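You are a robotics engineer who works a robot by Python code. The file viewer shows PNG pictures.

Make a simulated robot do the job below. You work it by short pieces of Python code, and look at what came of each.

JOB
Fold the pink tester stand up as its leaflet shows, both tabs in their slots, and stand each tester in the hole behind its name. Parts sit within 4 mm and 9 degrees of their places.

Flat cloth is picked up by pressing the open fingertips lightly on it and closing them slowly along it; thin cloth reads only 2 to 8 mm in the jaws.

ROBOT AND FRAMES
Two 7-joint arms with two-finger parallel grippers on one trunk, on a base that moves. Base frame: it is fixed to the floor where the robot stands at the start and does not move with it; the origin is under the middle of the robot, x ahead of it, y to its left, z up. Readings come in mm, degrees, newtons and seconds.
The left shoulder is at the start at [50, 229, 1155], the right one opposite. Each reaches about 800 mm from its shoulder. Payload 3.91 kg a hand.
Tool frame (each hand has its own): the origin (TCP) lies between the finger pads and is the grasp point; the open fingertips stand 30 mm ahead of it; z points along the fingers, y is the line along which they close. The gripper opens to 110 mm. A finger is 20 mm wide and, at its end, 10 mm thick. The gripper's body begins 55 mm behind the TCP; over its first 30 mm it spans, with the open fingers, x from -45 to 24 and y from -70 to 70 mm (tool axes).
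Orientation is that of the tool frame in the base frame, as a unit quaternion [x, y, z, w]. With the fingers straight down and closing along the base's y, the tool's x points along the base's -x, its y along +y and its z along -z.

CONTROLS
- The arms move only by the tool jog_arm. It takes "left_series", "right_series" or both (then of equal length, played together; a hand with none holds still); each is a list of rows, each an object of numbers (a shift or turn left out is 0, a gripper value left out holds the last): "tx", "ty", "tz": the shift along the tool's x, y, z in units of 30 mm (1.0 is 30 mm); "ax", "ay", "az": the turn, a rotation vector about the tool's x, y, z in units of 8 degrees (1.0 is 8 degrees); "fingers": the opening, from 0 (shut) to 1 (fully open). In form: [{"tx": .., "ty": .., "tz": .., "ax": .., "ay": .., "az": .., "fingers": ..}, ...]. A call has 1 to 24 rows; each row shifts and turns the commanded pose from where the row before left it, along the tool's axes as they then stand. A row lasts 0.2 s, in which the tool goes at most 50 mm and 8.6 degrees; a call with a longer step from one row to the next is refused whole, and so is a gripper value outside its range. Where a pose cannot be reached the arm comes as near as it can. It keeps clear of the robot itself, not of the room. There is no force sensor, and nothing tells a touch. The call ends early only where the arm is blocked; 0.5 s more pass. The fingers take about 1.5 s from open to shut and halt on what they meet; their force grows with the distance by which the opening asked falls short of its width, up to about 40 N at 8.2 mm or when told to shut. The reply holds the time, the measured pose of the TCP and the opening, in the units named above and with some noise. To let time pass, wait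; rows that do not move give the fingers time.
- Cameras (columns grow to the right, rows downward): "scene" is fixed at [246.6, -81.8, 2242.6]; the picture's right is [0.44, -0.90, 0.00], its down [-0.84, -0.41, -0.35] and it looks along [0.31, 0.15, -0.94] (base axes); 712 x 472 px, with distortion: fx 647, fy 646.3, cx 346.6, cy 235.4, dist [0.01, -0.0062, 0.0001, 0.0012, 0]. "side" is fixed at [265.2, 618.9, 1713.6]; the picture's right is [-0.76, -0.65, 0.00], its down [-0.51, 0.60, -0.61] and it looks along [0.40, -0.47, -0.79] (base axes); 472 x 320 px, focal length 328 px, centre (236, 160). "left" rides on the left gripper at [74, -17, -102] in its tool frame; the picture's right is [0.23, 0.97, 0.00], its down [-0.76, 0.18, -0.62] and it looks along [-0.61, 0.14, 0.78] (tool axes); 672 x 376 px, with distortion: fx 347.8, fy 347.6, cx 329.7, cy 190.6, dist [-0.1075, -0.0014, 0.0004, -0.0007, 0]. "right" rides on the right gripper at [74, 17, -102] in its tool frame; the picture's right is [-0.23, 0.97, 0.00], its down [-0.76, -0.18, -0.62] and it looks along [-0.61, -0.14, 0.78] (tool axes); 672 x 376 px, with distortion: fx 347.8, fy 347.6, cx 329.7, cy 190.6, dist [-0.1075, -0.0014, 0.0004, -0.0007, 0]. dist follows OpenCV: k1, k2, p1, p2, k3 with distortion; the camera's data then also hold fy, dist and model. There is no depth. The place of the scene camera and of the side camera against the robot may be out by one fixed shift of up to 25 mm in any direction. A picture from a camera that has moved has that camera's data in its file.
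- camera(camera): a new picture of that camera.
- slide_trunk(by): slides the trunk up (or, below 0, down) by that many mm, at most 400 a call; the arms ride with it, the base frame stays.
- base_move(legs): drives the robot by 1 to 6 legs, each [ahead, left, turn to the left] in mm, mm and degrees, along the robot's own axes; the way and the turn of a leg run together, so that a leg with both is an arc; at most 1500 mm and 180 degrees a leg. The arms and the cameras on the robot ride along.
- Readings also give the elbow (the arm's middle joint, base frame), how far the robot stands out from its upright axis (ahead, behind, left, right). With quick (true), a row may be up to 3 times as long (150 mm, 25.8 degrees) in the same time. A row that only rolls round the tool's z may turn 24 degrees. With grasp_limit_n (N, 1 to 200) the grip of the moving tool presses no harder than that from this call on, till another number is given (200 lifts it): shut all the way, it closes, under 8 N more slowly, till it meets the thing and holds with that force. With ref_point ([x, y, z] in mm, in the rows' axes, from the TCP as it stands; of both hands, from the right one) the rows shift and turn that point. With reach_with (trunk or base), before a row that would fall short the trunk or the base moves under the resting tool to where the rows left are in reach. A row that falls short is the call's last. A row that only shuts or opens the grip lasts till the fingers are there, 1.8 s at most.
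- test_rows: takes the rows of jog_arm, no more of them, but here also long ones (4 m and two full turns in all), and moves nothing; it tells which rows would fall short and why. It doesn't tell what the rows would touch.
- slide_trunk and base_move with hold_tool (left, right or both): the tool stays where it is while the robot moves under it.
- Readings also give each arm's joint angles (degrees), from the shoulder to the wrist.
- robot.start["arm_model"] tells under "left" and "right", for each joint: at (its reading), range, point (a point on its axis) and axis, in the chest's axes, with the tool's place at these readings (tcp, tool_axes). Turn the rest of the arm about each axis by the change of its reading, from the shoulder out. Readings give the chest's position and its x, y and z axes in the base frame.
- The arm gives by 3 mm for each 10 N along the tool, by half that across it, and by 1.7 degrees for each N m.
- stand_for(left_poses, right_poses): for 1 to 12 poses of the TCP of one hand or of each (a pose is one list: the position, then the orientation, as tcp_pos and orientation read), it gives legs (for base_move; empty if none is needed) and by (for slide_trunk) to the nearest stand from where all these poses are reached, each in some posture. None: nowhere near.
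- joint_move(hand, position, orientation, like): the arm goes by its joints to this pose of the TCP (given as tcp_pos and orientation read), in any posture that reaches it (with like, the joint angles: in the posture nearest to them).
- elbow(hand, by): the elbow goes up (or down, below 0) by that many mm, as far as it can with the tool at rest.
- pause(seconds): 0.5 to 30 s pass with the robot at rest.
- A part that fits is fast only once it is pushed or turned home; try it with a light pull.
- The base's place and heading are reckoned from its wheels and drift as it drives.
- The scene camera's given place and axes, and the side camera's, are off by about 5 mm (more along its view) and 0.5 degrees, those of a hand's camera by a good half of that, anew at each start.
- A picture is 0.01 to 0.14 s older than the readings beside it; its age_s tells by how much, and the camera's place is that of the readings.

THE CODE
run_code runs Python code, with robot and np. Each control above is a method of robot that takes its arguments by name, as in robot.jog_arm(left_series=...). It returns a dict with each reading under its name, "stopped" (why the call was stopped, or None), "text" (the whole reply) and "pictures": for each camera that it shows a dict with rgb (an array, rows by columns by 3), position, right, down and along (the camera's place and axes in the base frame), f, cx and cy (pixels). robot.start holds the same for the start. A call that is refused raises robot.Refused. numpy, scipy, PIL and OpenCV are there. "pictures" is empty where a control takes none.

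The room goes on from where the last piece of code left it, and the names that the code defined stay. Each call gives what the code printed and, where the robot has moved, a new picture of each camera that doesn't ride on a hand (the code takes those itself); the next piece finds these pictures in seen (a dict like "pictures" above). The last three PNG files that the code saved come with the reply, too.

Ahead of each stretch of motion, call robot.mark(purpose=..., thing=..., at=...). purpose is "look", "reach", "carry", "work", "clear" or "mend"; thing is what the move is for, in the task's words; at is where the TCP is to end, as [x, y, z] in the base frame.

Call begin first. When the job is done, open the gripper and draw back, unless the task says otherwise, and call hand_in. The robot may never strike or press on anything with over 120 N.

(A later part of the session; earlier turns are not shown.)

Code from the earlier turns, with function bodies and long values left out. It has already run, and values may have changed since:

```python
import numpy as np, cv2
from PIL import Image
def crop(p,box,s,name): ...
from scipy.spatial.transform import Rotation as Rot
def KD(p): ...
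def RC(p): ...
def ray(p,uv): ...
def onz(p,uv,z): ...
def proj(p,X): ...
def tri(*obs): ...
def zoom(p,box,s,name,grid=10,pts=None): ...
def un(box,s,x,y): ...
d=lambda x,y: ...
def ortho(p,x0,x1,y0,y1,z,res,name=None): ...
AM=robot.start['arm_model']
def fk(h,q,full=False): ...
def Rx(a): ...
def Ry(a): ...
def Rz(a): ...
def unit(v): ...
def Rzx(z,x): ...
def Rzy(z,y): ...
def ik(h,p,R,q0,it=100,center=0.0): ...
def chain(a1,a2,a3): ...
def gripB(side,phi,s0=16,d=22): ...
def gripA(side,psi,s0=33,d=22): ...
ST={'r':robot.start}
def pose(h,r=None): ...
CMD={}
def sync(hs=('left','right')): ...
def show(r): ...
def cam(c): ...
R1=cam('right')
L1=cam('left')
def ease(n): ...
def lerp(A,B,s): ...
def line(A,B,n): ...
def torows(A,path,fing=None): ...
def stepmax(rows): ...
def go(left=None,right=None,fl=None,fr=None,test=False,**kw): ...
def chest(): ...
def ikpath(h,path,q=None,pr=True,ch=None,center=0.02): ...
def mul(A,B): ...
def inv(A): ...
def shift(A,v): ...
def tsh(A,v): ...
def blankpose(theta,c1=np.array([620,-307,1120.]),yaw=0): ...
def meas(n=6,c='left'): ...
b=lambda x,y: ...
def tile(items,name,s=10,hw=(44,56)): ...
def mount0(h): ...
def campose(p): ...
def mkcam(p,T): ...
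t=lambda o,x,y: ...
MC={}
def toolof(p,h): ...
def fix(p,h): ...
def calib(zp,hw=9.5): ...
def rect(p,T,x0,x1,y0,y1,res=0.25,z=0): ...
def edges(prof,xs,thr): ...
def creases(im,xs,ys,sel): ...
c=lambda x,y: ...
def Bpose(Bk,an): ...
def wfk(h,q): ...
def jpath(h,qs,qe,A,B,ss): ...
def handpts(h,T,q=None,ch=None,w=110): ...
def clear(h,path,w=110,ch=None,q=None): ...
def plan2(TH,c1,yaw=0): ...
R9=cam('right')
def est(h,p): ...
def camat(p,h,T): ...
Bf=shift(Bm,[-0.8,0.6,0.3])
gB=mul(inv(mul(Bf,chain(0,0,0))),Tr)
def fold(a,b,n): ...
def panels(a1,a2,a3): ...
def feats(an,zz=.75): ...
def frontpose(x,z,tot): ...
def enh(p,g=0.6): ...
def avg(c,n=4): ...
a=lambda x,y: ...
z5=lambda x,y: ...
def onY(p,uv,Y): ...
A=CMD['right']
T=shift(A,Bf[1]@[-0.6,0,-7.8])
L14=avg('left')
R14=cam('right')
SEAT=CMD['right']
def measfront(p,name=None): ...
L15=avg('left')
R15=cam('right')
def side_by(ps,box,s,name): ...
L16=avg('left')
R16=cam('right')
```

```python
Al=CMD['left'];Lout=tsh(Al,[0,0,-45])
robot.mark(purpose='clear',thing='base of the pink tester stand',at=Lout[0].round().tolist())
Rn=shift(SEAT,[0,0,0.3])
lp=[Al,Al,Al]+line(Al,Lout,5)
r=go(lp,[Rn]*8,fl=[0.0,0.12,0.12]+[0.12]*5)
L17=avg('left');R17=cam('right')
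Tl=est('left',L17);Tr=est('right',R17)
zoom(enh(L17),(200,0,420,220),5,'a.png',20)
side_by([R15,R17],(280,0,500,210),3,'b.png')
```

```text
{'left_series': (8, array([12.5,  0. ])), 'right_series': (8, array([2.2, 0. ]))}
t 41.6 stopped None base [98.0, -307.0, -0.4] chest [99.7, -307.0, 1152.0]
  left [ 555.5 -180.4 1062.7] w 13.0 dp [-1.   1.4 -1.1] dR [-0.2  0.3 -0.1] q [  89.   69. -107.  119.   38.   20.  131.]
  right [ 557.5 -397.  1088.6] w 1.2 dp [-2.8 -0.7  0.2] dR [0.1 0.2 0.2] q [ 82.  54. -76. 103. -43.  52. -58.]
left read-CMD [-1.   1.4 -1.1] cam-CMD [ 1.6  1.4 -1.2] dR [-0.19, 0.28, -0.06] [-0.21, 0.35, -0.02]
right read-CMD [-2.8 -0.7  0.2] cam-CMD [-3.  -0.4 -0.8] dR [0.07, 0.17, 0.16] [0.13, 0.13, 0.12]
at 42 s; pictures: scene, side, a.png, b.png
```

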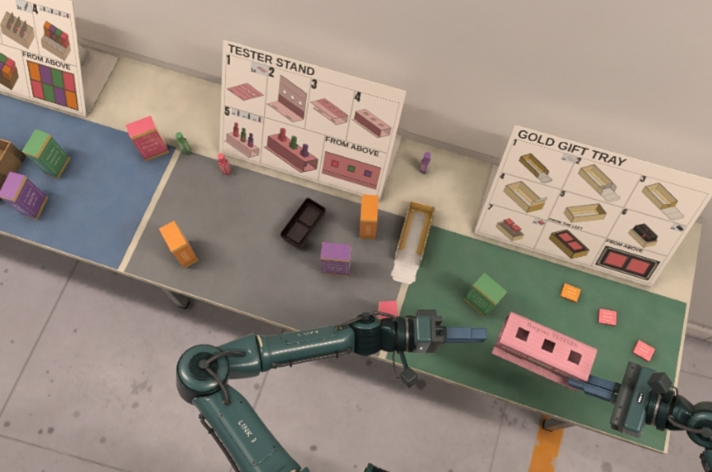

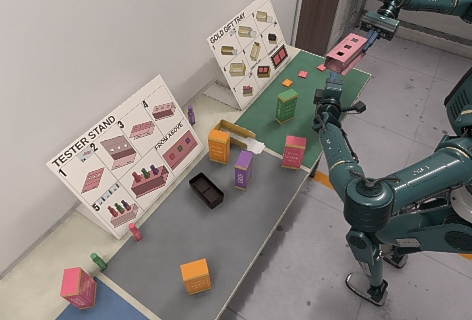

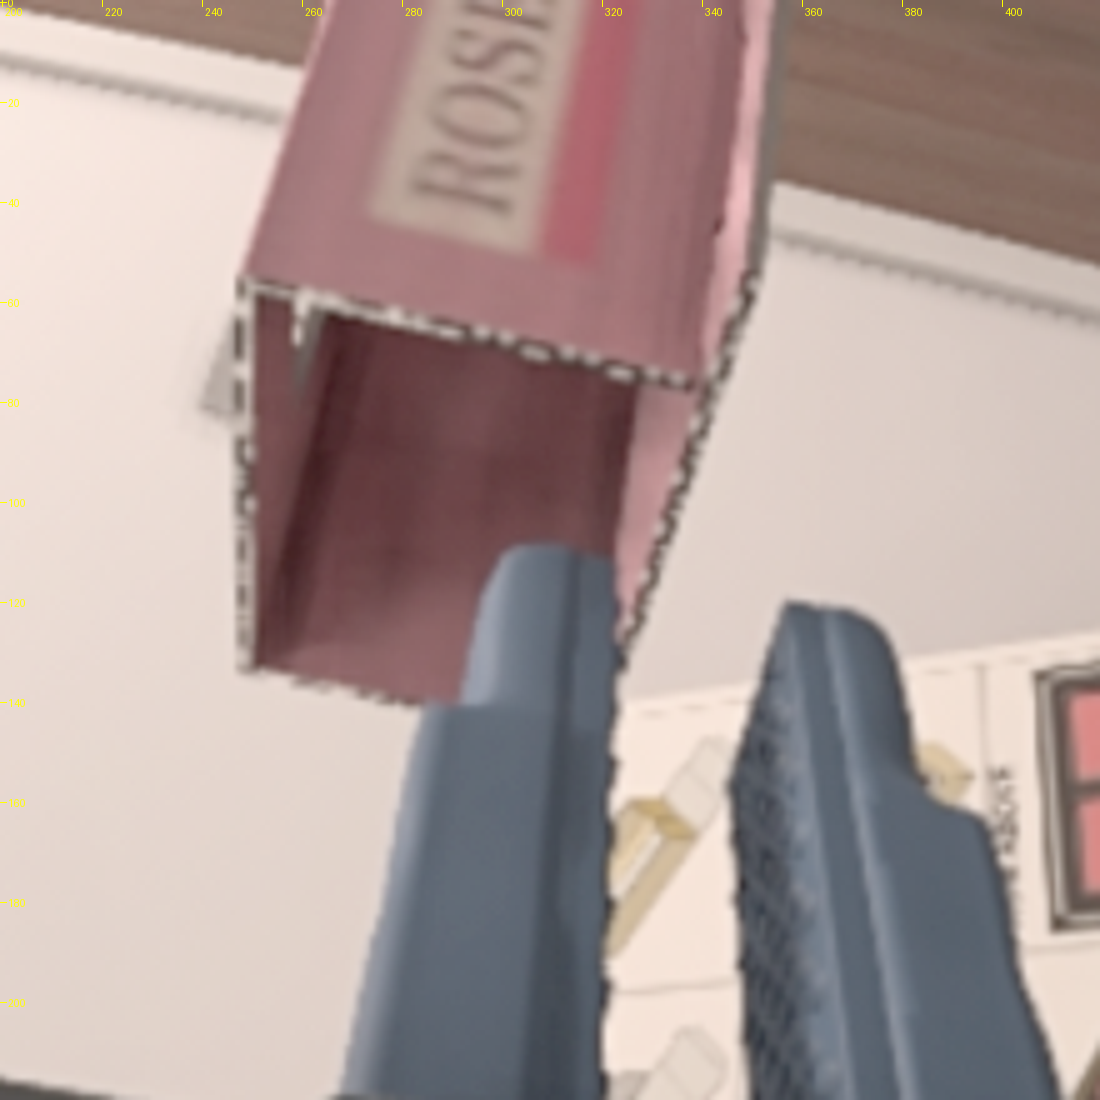

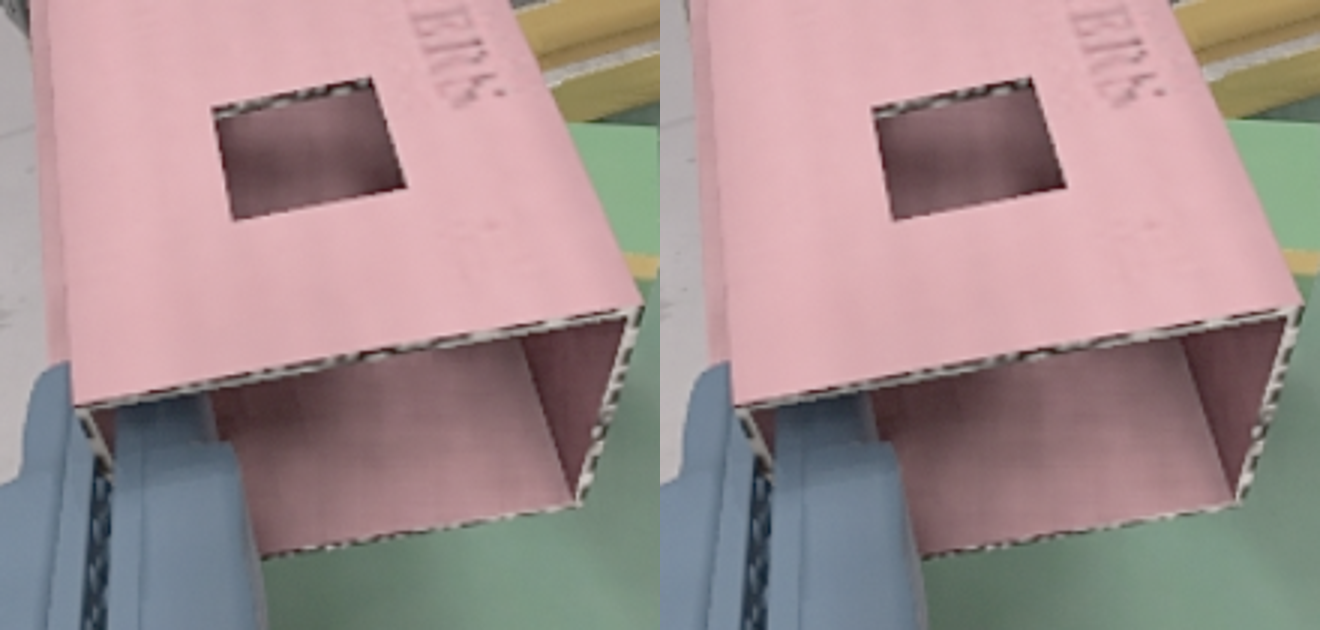

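```python
z5=lambda x,y:un((200,0),5,x,y)
Bs=mul(mul(Tr,inv(gB)),inv(frontpose(13.8,41.5,270)))   # stand frame from the right hand
gS=mul(inv(Bs),Tr);print('stand',Bs[0],Rot.from_matrix(Bs[1]).as_euler('xyz',degrees=True))
LC2=mkcam(L17,mul(inv(Bs),mul(Tl,MC['left'])))
Q={k:onY(LC2,z5(*v),79.8) for k,v in dict(lip=(757,272),f0=(708,385),c3=(245,285),c2=(246,665),bk=(430,703),bs=(622,660)).items()}
print(Q)
ang=lambda u,v:np.degrees(np.arctan2((v-u)[2],(v-u)[0]))
print('base',ang(Q['lip'],Q['bs']),'front',ang(Q['f0'],Q['c3']),'top',ang(Q['c3'],Q['c2']),'back',ang(Q['bk'],Q['c2']))
S17=seen['scene']
ortho(S17,400,1060,-150,760,800,0.7,'a.png');
ortho(S17,400,1060,-150,760,921,0.7,'b.png');
zoom(L1,(565,215,672,295),10,'c.png',10)
```

```text
stand [ 542.5 -309.6 1063.1] [ 0.1 -0.2  0.4]
{'lip': array([ 1.9, 79.8,  0.5]), 'f0': array([15.5, 79.8,  1.4]), 'c3': array([16. , 79.8, 42.4]), 'c2': array([73.6, 79.8, 41.8]), 'bk': array([73.8, 79.8, 20.4]), 'bs': array([58. , 79.8,  0.7])}
base 0.22632847662624347 front 89.34869289494824 top -0.6188610254734378 back 90.52062187114576
at 42 s; pictures: a.png, b.png, c.png
```

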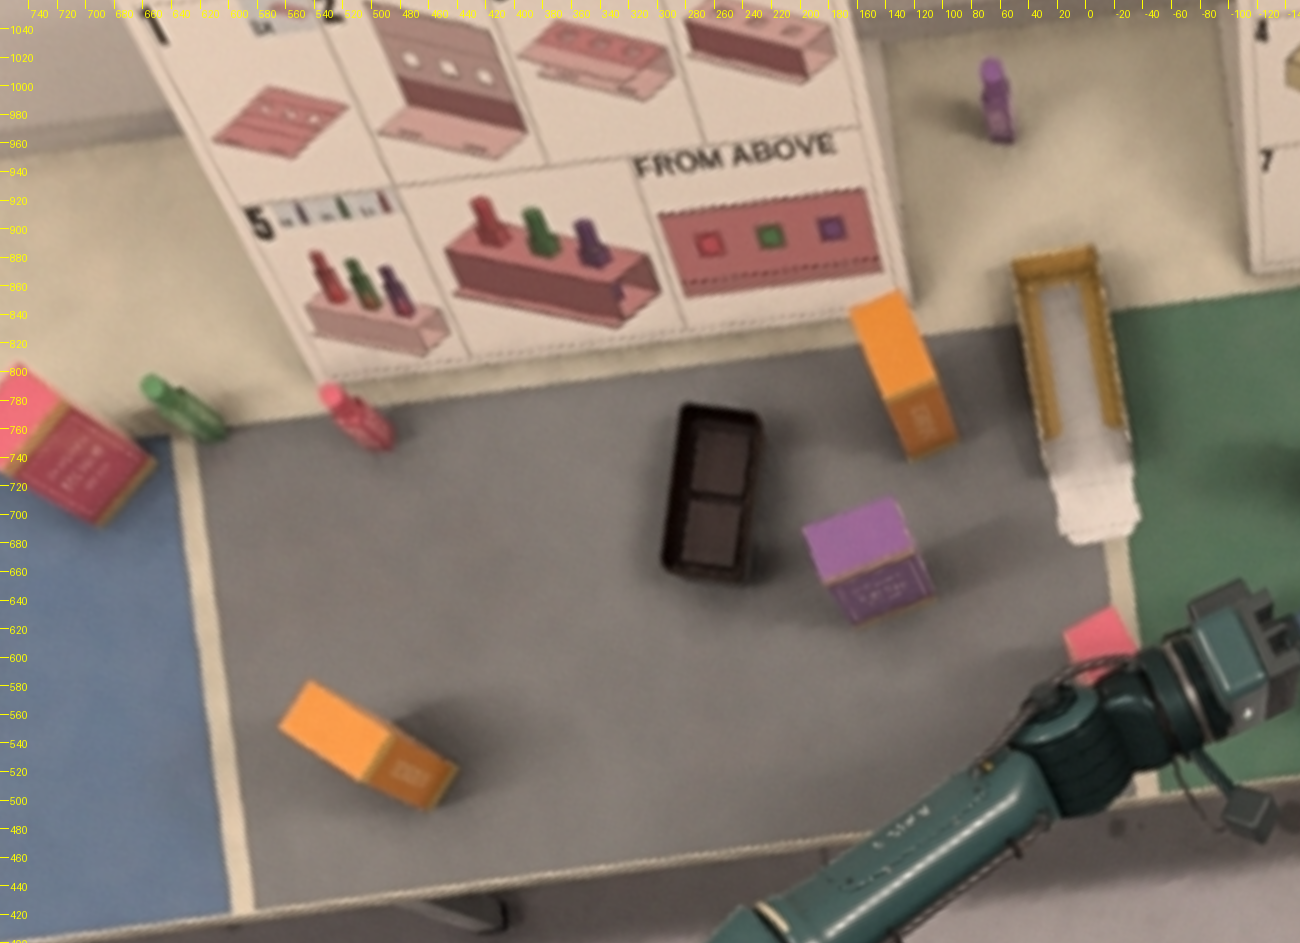

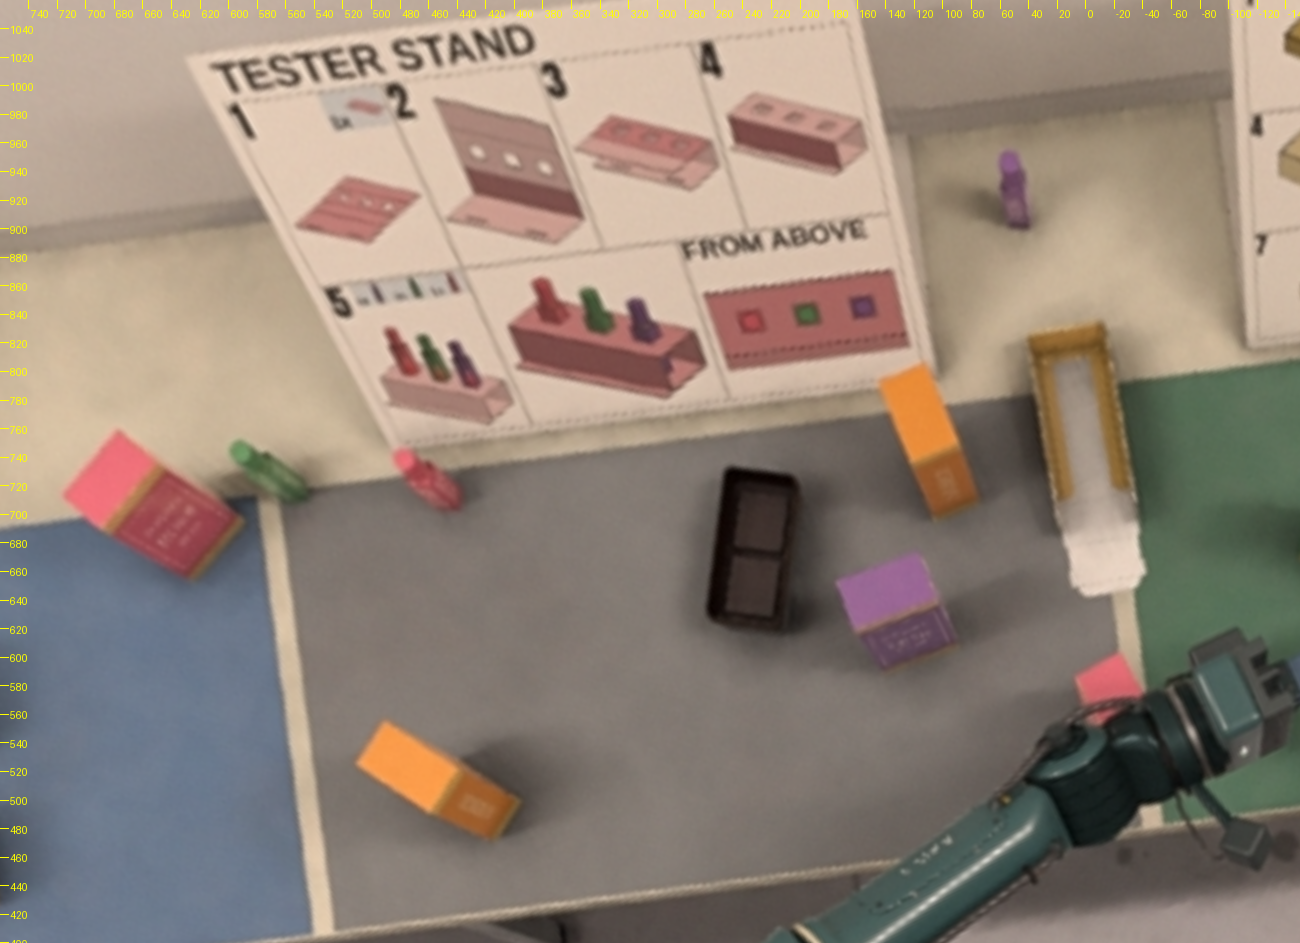

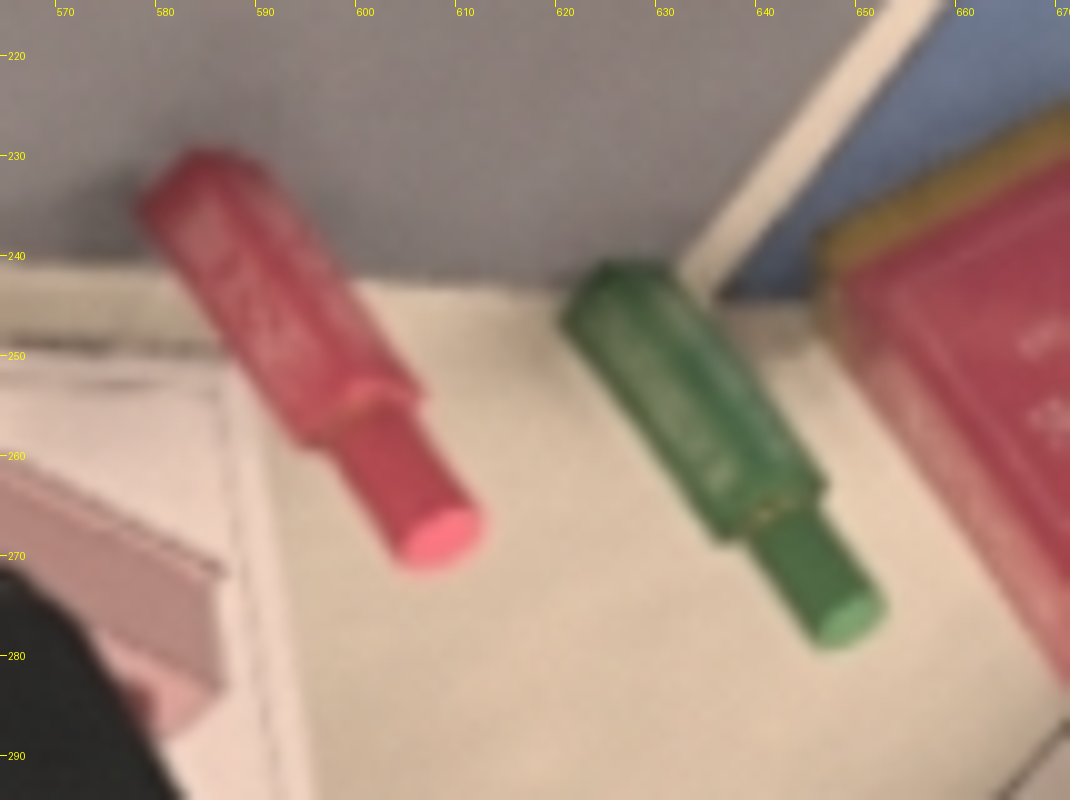

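```python
a=lambda x,y:un((565,215),10,x,y);b=lambda x,y:un((180,10),14,x,y)
FL1=fix(L1,'left');FR9=fix(R9,'right')
for nm,p,uvs in (('red',FL1,[a(136,208),a(205,148),a(262,160)]),('green',FL1,[a(558,318),a(610,260),a(668,265)]),('purple',FR9,[b(125,228),b(96,295),b(170,407)])):
    W=[onz(p,u,801) for u in uvs];d1=W[0]-W[1];d2=W[2]-W[1]
    print(nm,(W[0]+W[2])/2,np.linalg.norm(d1).round(1),np.linalg.norm(d2).round(1),np.degrees(np.arctan2(d1[1],d1[0])).round(),np.degrees(np.arctan2(d2[1],d2[0])).round())
    c0=(W[0]+W[2])/2
    for k,uv in dict(red=[('top',a(440,537)),('shoulder',a(360,412))],green=[('top',a(851,620)),('shoulder',a(772,510))],purple=[('top',b(718,135)),('shoulder',b(530,195))])[nm]:
        o,v=ray(p,uv);t=((c0-o)[:2]@v[:2])/(v[:2]@v[:2]);print('  ',k,o+t*v)
zoom(R1,(620,225,672,290),14,'a.png',10)
zoom(seen['side'],(80,215,150,280),14,'b.png',10)
```

```text
red [751.5 484.4 801. ] 16.4 14.1 -12.0 89.0
   top [751.7 484.3 882.3]
   shoulder [751.2 484.5 855.4]
green [758.5 601.4 801. ] 16.1 15.8 3.0 95.0
   top [758.1 601.6 882.5]
   shoulder [758.5 601.4 856.2]
purple [962.2  46.  801. ] 17.7 18.5 80.0 -2.0
   top [961.2  46.6 882.6]
   shoulder [961.6  46.4 856.2]
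at 42 s; pictures: a.png, b.png
```

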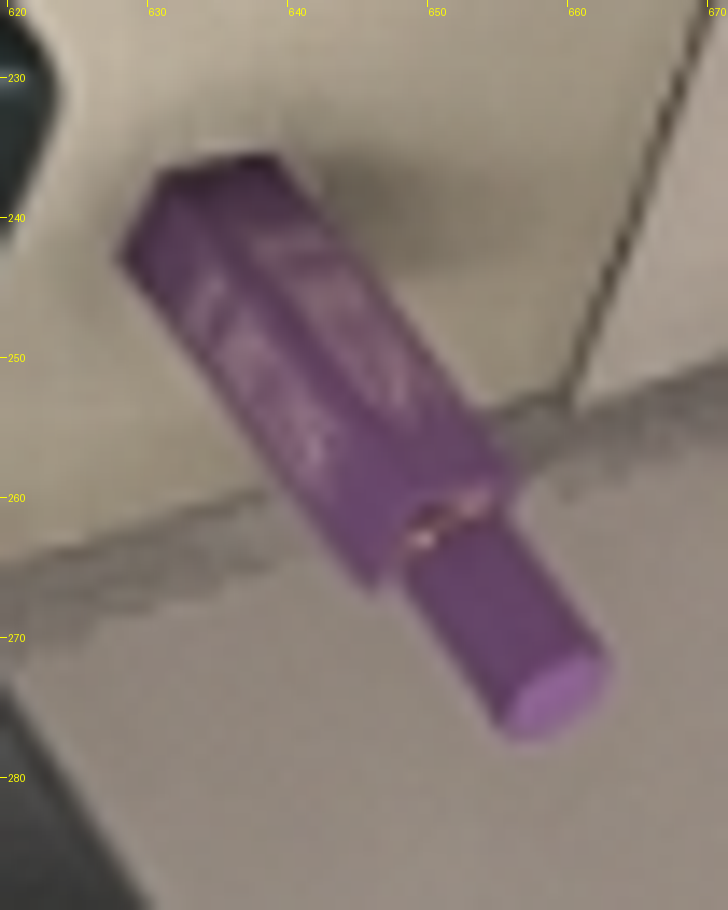

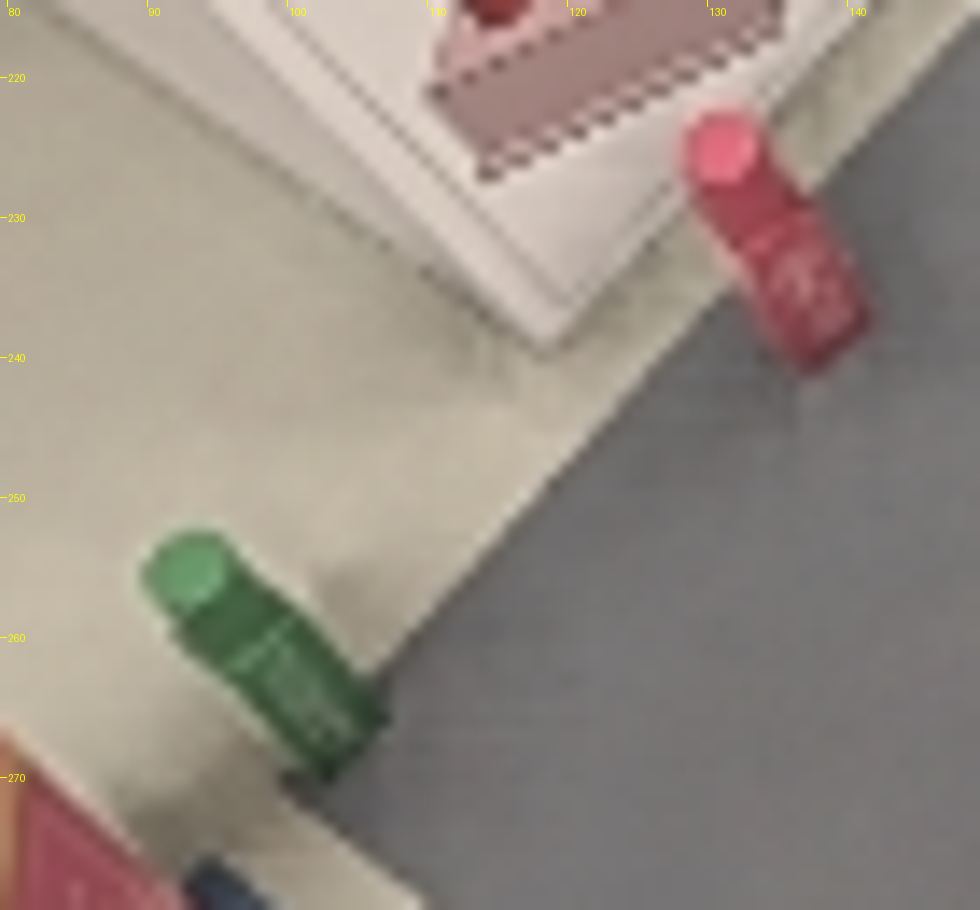

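```python
D17=seen['side'];zoom(D17,(320,130,472,320),5,'a.png',20)
OBS={'rose':(561,-28,39,923),'green':(714,-194,42,923),'purple':(642,139,39,923),'orange':(772,117,37,923),'amber':(519,475,38,923),'pinkbox':(719,677,39,923),'tray':(712,262,62,835),'goldtray':(830,12,50,845)}
def Rtool(head,tilt): return Rz(head)@Rzx([np.sin(np.radians(tilt)),0,-np.cos(np.radians(tilt))],[-1,0,-0.0001])
def chestat(x,y,hd,z=1152): return np.array([x,y,z]),Rz(hd)
ch=chestat(205,255,8)
for yaw in(0,-8):
    SB=(np.array([500,322,802.]),Rz(yaw))
    sd=mul(SB,gS)
    up=shift(sd,[0,0,200])
    print('yaw',yaw)
    q=ikpath('right',line(up,sd,4),np.array([60,50,-50,110,-50,50,-50.]),pr=10,ch=ch,center=0)
    clear('right',[sd,tsh(sd,[0,0,-30])],14,ch,q)
    hole=lambda Y:SB[0]+SB[1]@[43.9,Y,0]
PG=(np.array([958,49,880.]),Rtool(22,45))
q=ikpath('right',[tsh(PG,[0,0,-100]),PG],np.array([90,20,-90,70,-90,50,-100.]),pr=1,ch=ch,center=0.02);clear('right',[PG],40,ch,q)
for hd in(22,60,112):
    PI=(hole(-47.6)+[0,0,80],Rtool(hd-8,45))
    q2=ikpath('right',[PI],q,pr=1,ch=ch,center=0.02);clear('right',[PI],30,ch,q2)
ql=np.array([92,57,-67,107,99,-100,52.])
for nm,p,hd in(('green',[756,606,880.],5),('red',[749,488,880.],-7),('hole2',hole(0)+[0,0,80],-8),('hole1',hole(47.6)+[0,0,80],-8)):
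    T=(np.array(p),Rtool(hd,0));print(nm);ql=ikpath('left',[T],ql,pr=1,ch=ch,center=0.02);clear('left',[T],40,ch,ql)
```

```text
yaw 0
0 [ 51.  68. -68. 141. -87.  29. -26.] 0.0 0.0 elbow [ 433. -227. 1073.]
3 [ 31.  59. -76. 121. -76.  18. -66.] 0.0 0.0 elbow [ 417. -205. 1004.]
right {'rose': (-19, 1), 'purple': (15, 0)} q [ 28.  65. -71. 123. -67.  21. -74.]
yaw -8
0 [  51.   70.  -72.  144. -115.   25.    2.] 30.3 3.7 elbow [ 424. -234. 1079.]
3 [  36.   61.  -88.  126. -130.    6.  -10.] 0.0 0.0 elbow [ 421. -211. 1018.]
right {'rose': (11, 1), 'purple': (39, 0)} q [  47.   67. -100.  129. -125.    1.  -13.]
0 [  88.   55. -100.   81. -104.   35. -159.] 0.0 0.0 elbow [ 513. -177. 1143.]
1 [  79.   37.  -98.   52.  -90.   28. -172.] 0.0 4.7 elbow [ 562.  -98. 1100.]
right {'orange': (47, 0), 'goldtray': (28, 0)} q [  79.   37.  -98.   52.  -90.   28. -172.]
0 [  68.   20. -107.  135. -164.  104.  -73.] 0.0 0.0 elbow [ 570.  -15. 1036.]
right {'rose': (53, 0), 'purple': (79, 0)} q [  68.   20. -107.  135. -164.  104.  -72.]
0 [  67.   42. -104.  139. -164.   63. -111.] 0.9 0.3 elbow [ 534. -124. 1054.]
right {'rose': (70, 0), 'purple': (53, 0)} q [  67.   42. -103.  139. -164.   63. -111.]
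0 [  69.   48.  -94.  122.  -90.   40. -172.] 0.0 39.8 elbow [ 520. -153. 1072.]
right {'rose': (69, 0), 'purple': (22, 0), 'tray': (78, 0)} q [  70.   48.  -95.  122.  -90.   39. -172.]
green
0 [ 77.  33. -81.  58.  80. -86.  22.] 0.0 0.0 elbow [ 465.  675. 1095.]
left {'pinkbox': (6, 0)} q [ 77.  33. -81.  58.  80. -86.  22.]
red
0 [ 77.  24. -83.  66.  79. -87.  27.] 0.0 0.0 elbow [ 489.  637. 1091.]
left {'pinkbox': (78, 0)} q [ 77.  24. -83.  66.  79. -87.  27.]
hole2
0 [ 73.  20. -88. 112.  74. -92.  76.] 0.0 0.0 elbow [ 494.  612. 1065.]
left {'amber': (50, 0)} q [ 73.  20. -88. 112.  74. -92.  76.]
hole1
0 [ 74.  28. -89. 115.  75. -90.  71.] 0.0 0.0 elbow [ 474.  654. 1075.]
left {'amber': (14, 0)} q [ 74.  28. -89. 115.  75. -90.  71.]
at 42 s; pictures: a.png
```

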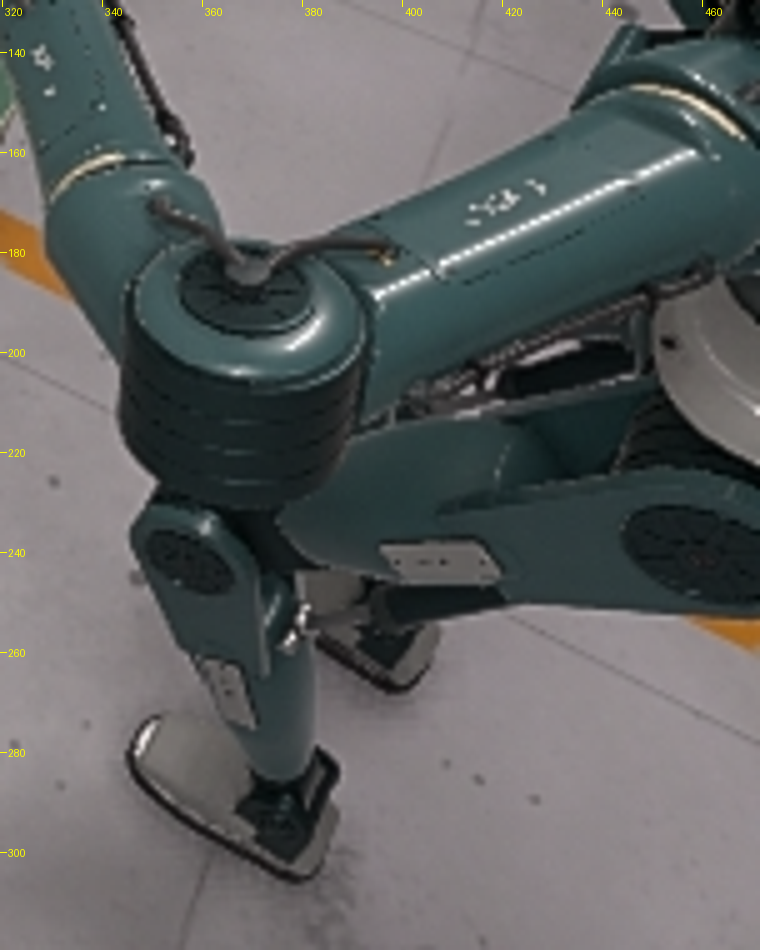

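```python
print('toe',onz(D17,(345,278),15),'heel',onz(D17,(383,302),15))
for k,uv in dict(knee=(357,242),kneefront=(346,236),hip=(460,241),thightop=(420,228),waist=(450,195)).items(): print(k,onY(D17,uv,-140),onY(D17,uv,-220))
def Rtop(head,tilt): return Rtool(head,tilt)@Rz(180)
ch=chestat(190,270,8)
cc0,C0=chest();qR=np.array(ST['r']['right_joint angles']);qL=np.array(ST['r']['left_joint angles'])
carry=mul((ch[0],ch[1]),mul(inv((cc0,C0)),CMD['right']));print('carry',carry[0])
for org,yaw in(([605,470],-12),([600,455],-18)):
    SB=(np.array(org+[802.]),Rz(yaw))
    sd=mul(SB,gS);up=shift(sd,[0,0,150])
    print('yaw',yaw)
    pth=line(carry,up,5)+line(up,sd,4)
    q=ikpath('right',pth,qR,pr=4,ch=ch,center=0)
    clear('right',pth+[tsh(sd,[0,0,-30])],14,ch,qR)
hole=lambda Y:SB[0]+SB[1]@[43.9,Y,0]
PG=(np.array([958,49,880.]),Rtop(22,45))
pth=line(sd,up,3)+line(up,tsh(PG,[0,0,-150]),6)+[tsh(PG,[0,0,-70]),PG]
q1=ikpath('right',pth,q,pr=2,ch=ch,center=0);clear('right',pth,40,ch,q)
for hd in(0,22,60,90):
    PI=(hole(-47.6)+[0,0,80],Rtop(hd-18+22,45))
    pth=line(shift(PG,[-100,0,120]),shift(PI,[0,0,100]),6)+[PI]
    q2=ikpath('right',pth,q1,pr=10,ch=ch,center=0);clear('right',pth,30,ch,q1)
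```

```text
toe [ 193.6 -161.    15. ] heel [  -5.9 -177.4   15. ]
knee [ 245.5 -140.   421.1] [ 243.4 -220.   284.8]
kneefront [ 294.  -140.   411.3] [ 297.  -220.   274.1]
hip [  12.7 -140.   772. ] [ -13.9 -220.   672.8]
thightop [ 115.2 -140.   724.7] [  99.4 -220.   620.4]
waist [ 120.1 -140.   925.3] [ 104.8 -220.   842.2]
carry [ 658.6  247.9 1088.4]
yaw -12
0 [ 81.  53. -78. 105. -46.  47. -55.] 0.0 0.0 elbow [ 502. -156. 1126.]
4 [  73.   37.  -90.  118. -131.   24.   27.] 0.0 0.0 elbow [ 541.  -86. 1078.]
8 [  55.   33.  -93.  102. -146.   11.   23.] 0.0 0.0 elbow [511. -70. 994.]
right {'rose': (1, 8), 'purple': (-2, 9), 'amber': (53, 6), 'tray': (-2, 8)} q [  56.   38.  -94.  107. -146.   11.   23.]
yaw -18
0 [ 82.  54. -79. 106. -46.  46. -54.] 0.0 0.0 elbow [ 500. -159. 1127.]
4 [  68.   39.  -87.  125. -146.   33.   40.] 0.0 0.0 elbow [ 529.  -97. 1059.]
8 [  46.   36.  -86.  108. -164.   19.   35.] 0.0 0.0 elbow [482. -86. 969.]
right {'rose': (-5, 8), 'purple': (26, 9), 'amber': (56, 8), 'tray': (17, 8)} q [  46.   41.  -86.  114. -164.   19.   36.]
0 [  52.   38.  -87.  115. -159.   24.   37.] 0.0 0.0 elbow [498. -93. 995.]
2 [  67.   39.  -85.  125. -146.   33.   39.] 0.0 0.0 elbow [ 527.  -97. 1054.]
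4 [  72.   53.  -86.  123. -135.   32.   37.] 0.0 0.0 elbow [ 495. -157. 1092.]
6 [  83.   64.  -90.  105. -111.   37.   23.] 0.0 0.0 elbow [ 460. -196. 1133.]
8 [  86.   61.  -90.   86. -103.   42.   16.] 0.0 0.0 elbow [ 473. -186. 1140.]
10 [ 75.  34. -88.  44. -88.  32.  -8.] 0.0 0.0 elbow [ 549.  -71. 1084.]
right {'rose': (16, 0), 'purple': (36, 0), 'orange': (33, 9), 'amber': (46, 1), 'tray': (32, 0), 'goldtray': (43, 10)} q [ 75.  34. -88.  44. -88.  32.  -8.]
0 [  92.   57.  -96.   95. -114.   46.   36.] 0.0 0.0 elbow [ 490. -170. 1157.]
6 [  79.    1. -105.   99. -146.   91.  110.] 0.0 0.0 elbow [ 571.  106. 1089.]
right {'purple': (74, 2), 'orange': (47, 1), 'amber': (-8, 6), 'tray': (67, 6)} q [  79.    1. -105.   99. -146.   91.  110.]
0 [  92.   57.  -96.   94. -112.   45.   33.] 0.0 0.0 elbow [ 489. -171. 1156.]
6 [  79.   11. -105.  107. -152.   75.   94.] 0.0 0.0 elbow [ 576.   54. 1090.]
right {'purple': (76, 2), 'orange': (47, 1), 'amber': (8, 6), 'tray': (70, 6)} q [  79.   11. -105.  107. -152.   75.   94.]
0 [  91.   58.  -95.   93. -108.   44.   27.] 0.0 0.0 elbow [ 488. -173. 1154.]
6 [  77.   24. -101.  107. -138.   41.   47.] 0.0 0.0 elbow [ 567.  -17. 1085.]
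right {'purple': (77, 2), 'orange': (48, 1), 'amber': (41, 6), 'tray': (54, 6)} q [  77.   24. -101.  107. -138.   41.   47.]
0 [  91.   58.  -94.   92. -105.   43.   22.] 0.0 0.0 elbow [ 487. -174. 1153.]
6 [ 76.  25. -97.  95. -86.  36. -25.] 0.0 0.0 elbow [ 565.  -23. 1080.]
right {'purple': (62, 6), 'orange': (48, 1), 'amber': (59, 6), 'tray': (54, 6)} q [ 76.  25. -97.  95. -86.  36. -25.]
at 42 s; pictures: none, as the robot has not moved
```

```python
import itertools,time
def evalpath(h,path,q,ch,w=14):
    cc,C=ch;best=(1e9,'');mj=1e9;err=0;rg=np.array(AM[h]['range']);m6=1e9
    for T in path:
        q,e,er=ik(h,C.T@(T[0]-cc),C.T@T[1],q,12,0);err=max(err,e,er*3)
        mj=min(mj,np.min(np.minimum(q-rg[:,0],rg[:,1]-q)));m6=min(m6,abs(q[5]))
        hp=handpts(h,T,q,ch,w);Pp=np.array([p for p,_ in hp]);rd=np.array([r for _,r in hp])
        for k,(x,y,rr,top) in OBS.items():
            d=(np.hypot(np.maximum(0,np.hypot(Pp[:,0]-x,Pp[:,1]-y)-rr),np.maximum(0,Pp[:,2]-top))-rd).min()
            if d<best[0]: best=(round(float(d)),k)
    return q,best,round(float(mj)),round(float(m6)),round(float(err),1)
res=[];t0=time.time()
for (rx,ry,hd),(org,yaw) in itertools.product([(190,320,8),(170,300,14),(200,340,0),(215,300,0),(160,330,20)],[([600,490],-15),([590,480],-10),([600,470],-22),([595,500],-8),([590,520],-3)]):
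    ch=chestat(rx,ry,hd);carry=mul(ch,mul(inv((cc0,C0)),CMD['right']))
    SB=(np.array(org+[802.]),Rz(yaw));sd=mul(SB,gS);up=shift(sd,[0,0,150])
    q,best,mj,m6,err=evalpath('right',line(carry,up,4)+line(up,sd,3)+[tsh(sd,[0,0,-30])],qR,ch)
    sh=ch[0]+ch[1]@[50,-229,0];shl=ch[0]+ch[1]@[50,229,0]
    print((rx,ry,hd),org,yaw,best,mj,m6,err,q.round(0),'reach',round(np.linalg.norm(tsh(PG,[0,0,-190])[0]-sh)),round(np.linalg.norm(np.array([756,606,1070])-shl)))
print(time.time()-t0)
```

```text
(190, 320, 8) [600, 490] -15 (10, 'rose') 7 13 0.0 [  51.   44.  -91.  113. -156.   13.   30.] reach 587 557
(190, 320, 8) [590, 480] -10 (7, 'purple') 21 5 0.0 [  60.   45. -100.  111. -141.    5.   19.] reach 587 557
(190, 320, 8) [600, 470] -22 (20, 'rose') 0 21 1.1 [  35.   46.  -77.  119. -164.   21.   31.] reach 587 557
(190, 320, 8) [595, 500] -8 (1, 'tray') 25 3 0.0 [  65.   41. -104.  107. -131.    3.   11.] reach 587 557
(190, 320, 8) [590, 520] -3 (1, 'purple') 25 1 0.0 [  79.   32. -122.  102. -114.   -9.    3.] reach 587 557
(170, 300, 14) [600, 490] -15 (7, 'rose') 3 14 0.0 [  48.   47.  -87.  112. -161.   14.   36.] reach 583 603
(170, 300, 14) [590, 480] -10 (7, 'purple') 16 6 0.0 [  56.   49.  -95.  111. -147.    6.   24.] reach 583 603
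(170, 300, 14) [600, 470] -22 (17, 'rose') 0 21 3.1 [  29.   47.  -68.  119. -164.   23.   30.] reach 583 603
(170, 300, 14) [595, 500] -8 (1, 'tray') 26 4 0.0 [  61.   45.  -99.  107. -138.    4.   18.] reach 583 603
(170, 300, 14) [590, 520] -3 (-2, 'purple') 31 2 0.0 [  76.   37. -116.  102. -115.   -6.    3.] reach 583 603
(200, 340, 0) [600, 490] -15 (18, 'tray') 19 9 0.0 [  58.   38.  -99.  110. -145.    9.   21.] reach 610 514
(200, 340, 0) [590, 480] -10 (7, 'purple') 24 1 0.0 [  70.   38. -112.  108. -127.   -1.    9.] reach 610 514
(200, 340, 0) [600, 470] -22 (31, 'rose') 0 17 0.0 [  47.   42.  -90.  116. -163.   17.   34.] reach 610 514
(200, 340, 0) [595, 500] -8 (1, 'tray') 29 3 0.0 [  76.   31. -118.  104. -116.   -6.    3.] reach 610 514
(200, 340, 0) [590, 520] -3 (0, 'purple') 33 12 0.0 [ 57.  32. -92.  98. -69.  18. -58.] reach 610 514
(215, 300, 0) [600, 490] -15 (2, 'rose') 10 15 0.0 [  54.   32.  -95.  109. -153.   15.   27.] reach 589 504
(215, 300, 0) [590, 480] -10 (7, 'purple') 24 8 0.0 [  62.   33. -102.  108. -139.    8.   17.] reach 589 504
(215, 300, 0) [600, 470] -22 (14, 'rose') 0 19 1.1 [  41.   36.  -85.  116. -164.   24.   31.] reach 589 504
(215, 300, 0) [595, 500] -8 (1, 'tray') 29 3 0.0 [  65.   29. -105.  104. -130.    5.   10.] reach 589 504
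(215, 300, 0) [590, 520] -3 (2, 'tray') 12 7 0.0 [  89.   12. -135.   98.  -91.  -19.   -8.] reach 589 504
(160, 330, 20) [600, 490] -15 (18, 'tray') 0 10 0.1 [  40.   59.  -79.  117. -164.   10.   37.] reach 581 634
(160, 330, 20) [590, 480] -10 (7, 'purple') 13 2 0.0 [  51.   61.  -91.  115. -150.    2.   26.] reach 581 634
(160, 330, 20) [600, 470] -22 (28, 'rose') 0 18 3.3 [  15.   57.  -55.  123. -164.   18.   29.] reach 581 634
(160, 330, 20) [595, 500] -8 (1, 'tray') 20 1 0.0 [  58.   57.  -97.  112. -141.    1.   19.] reach 581 634
(160, 330, 20) [590, 520] -3 (2, 'tray') 25 1 0.0 [  78.   49. -121.  107. -113.  -10.    0.] reach 581 634
1.1367652416229248
at 42 s; pictures: none, as the robot has not moved
```

```python
robot.mark(purpose='carry',thing='pink tester stand',at=[665,270,1088])
relL=mul(inv(chest()),CMD['left']);relR=mul(inv(chest()),CMD['right'])
r=robot.base_move(legs=[[122,628,4.4]])
show(r)
L18=cam('left');R18=cam('right')
for h,p,rel in(('left',L18,relL),('right',R18,relR)):
    print(mul(chest(),rel)[0]);CMD[h]=est(h,p)
zoom(L18,(0,0,672,376),2,'a.png',50);zoom(R18,(0,0,672,376),2,'b.png',50)
```

```text
t 47.6 stopped None base [197.7, 329.7, 3.8] chest [200.7, 331.0, 1151.8]
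  left [ 648.2  489.9 1062.3] w 13.0 dp [ 91.7 671.7  -1.5] dR [-0.3  0.3  3.9] q [  89.   69. -107.  119.   38.   20.  131.]
  right [ 665.4  272.4 1088.8] w 1.2 dp [105.1 668.7   0.4] dR [0.  0.2 3.9] q [ 82.  54. -76. 103. -43.  52. -58.]
[ 648.   486.8 1063.8]
left read-CMD [ 91.7 671.7  -1.5] cam-CMD [ 91.7 670.   -1.4] dR [-0.3, 0.34, 3.85] [-0.19, 0.45, 3.81]
[ 666.3  273.1 1088.2]
right read-CMD [105.1 668.7   0.4] cam-CMD [105.9 669.   -0.4] dR [0.02, 0.17, 3.91] [0.15, 0.13, 4.06]
at 48 s; pictures: scene, side, a.png, b.png
```

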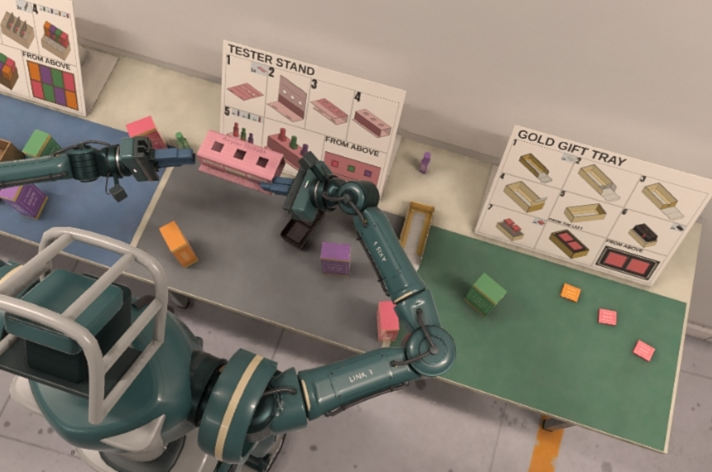

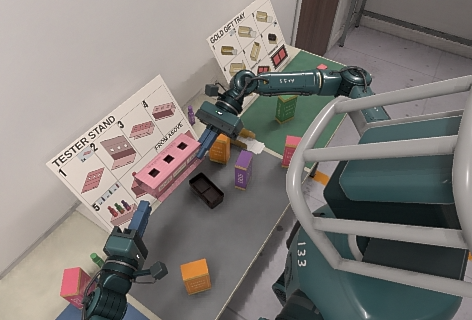

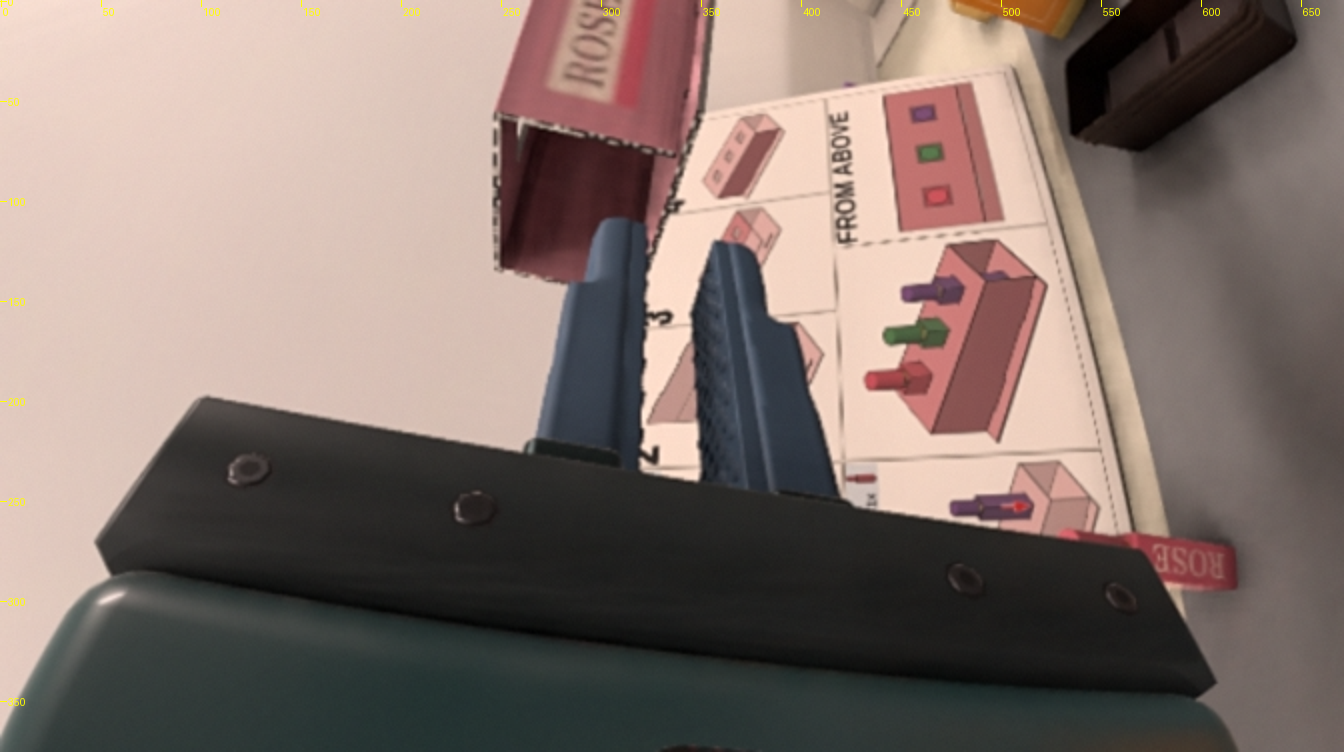

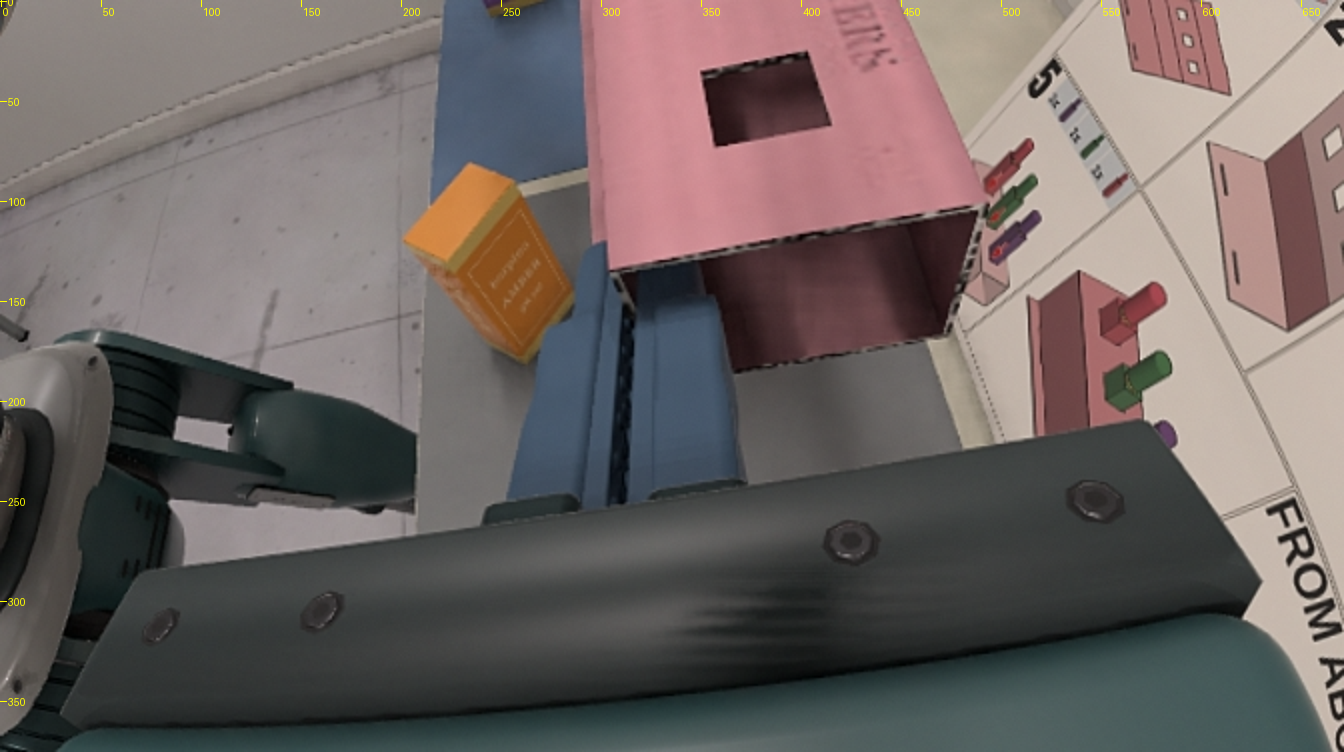

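```python
def darkblobs(p,box,thr=110):
    im=p['rgb'][box[1]:box[3],box[0]:box[2]].astype(float)
    m=(im[...,0]<thr).astype(np.uint8);n,lab,st,ce=cv2.connectedComponentsWithStats(m)
    return [(ce[i]+box[:2],st[i,4]) for i in range(1,n) if 30<st[i,4]<200]
S18=seen['scene']
for Sx,box,Bx in((S17,(505,320,595,375),Bs),(S18,(205,135,280,175),mul(CMD['right'],inv(gS)))):
    hs=[Bx[0]+Bx[1]@[43.9,Y,43] for Y in(47.6,0,-47.6)]
    for c_,ar in darkblobs(Sx,box,130):
        X=onz(Sx,c_,hs[0][2]);k=np.argmin([np.linalg.norm(X-h_) for h_ in hs]);print(k,ar,X,X-hs[k])
FR18=fix(R18,'right')
print('amber bottom',onz(FR18,(527/2,362/2),801),'scene',onz(S17,(197.5,259.5),801))
for uv in[(470,163),(518,183),(446,261),(404,240)]: print(onz(FR18,(uv[0]/2,uv[1]/2),921))
o,v=ray(FR18,(446/2,261/2));b_=onz(FR18,(527/2,362/2),801);t_=((b_-o)[:2]@v[:2])/(v[:2]@v[:2]);print('top',o+t_*v)
FL18=fix(L18,'left');print('red base corners',onz(FL18,(1238/2,547/2),801),onz(FL18,(1236/2,587/2),801))
print('tray',onz(FL18,(1140/2,150/2),801),onz(FL18,(1296/2,42/2),801))
```

```text
0 107 [ 595.4 -258.  1106.3] [9.5 3.8 0. ]
1 113 [ 596.  -306.  1106.3] [9.8 3.4 0.1]
2 109 [ 596.5 -354.  1106.3] [10.   3.   0.2]
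2 40 [ 590.1 -389.8 1106.3] [  3.5 -32.8   0.2]
1 33 [ 727.9  364.3 1106.6] [39.2  2.5  0.1]
2 115 [ 736.7  316.7 1106.6] [44.5  2.4  0.2]
0 53 [ 685.5  413.  1106.6] [0.3 3.8 0. ]
1 78 [ 689.8  366.9 1106.6] [1.1 5.1 0.1]
2 76 [ 694.1  319.1 1106.6] [1.9 4.8 0.2]
1 90 [ 644.3  382.  1106.6] [-44.4  20.3   0.1]
2 33 [ 690.5  282.3 1106.6] [ -1.7 -32.    0.2]
amber bottom [523.8 437.4 801. ] scene [523.  440.8 801. ]
[527.7 506.4 921. ]
[559.6 484.3 921. ]
[522.8 436.6 921. ]
[494.2 455.9 921. ]
top [522.8 436.6 920.9]
red base corners [744.1 480.4 801. ] [747.4 496.4 801. ]
tray [753.8 264.8 801. ] [652.7 278.8 801. ]
at 48 s; pictures: none, as the robot has not moved
```

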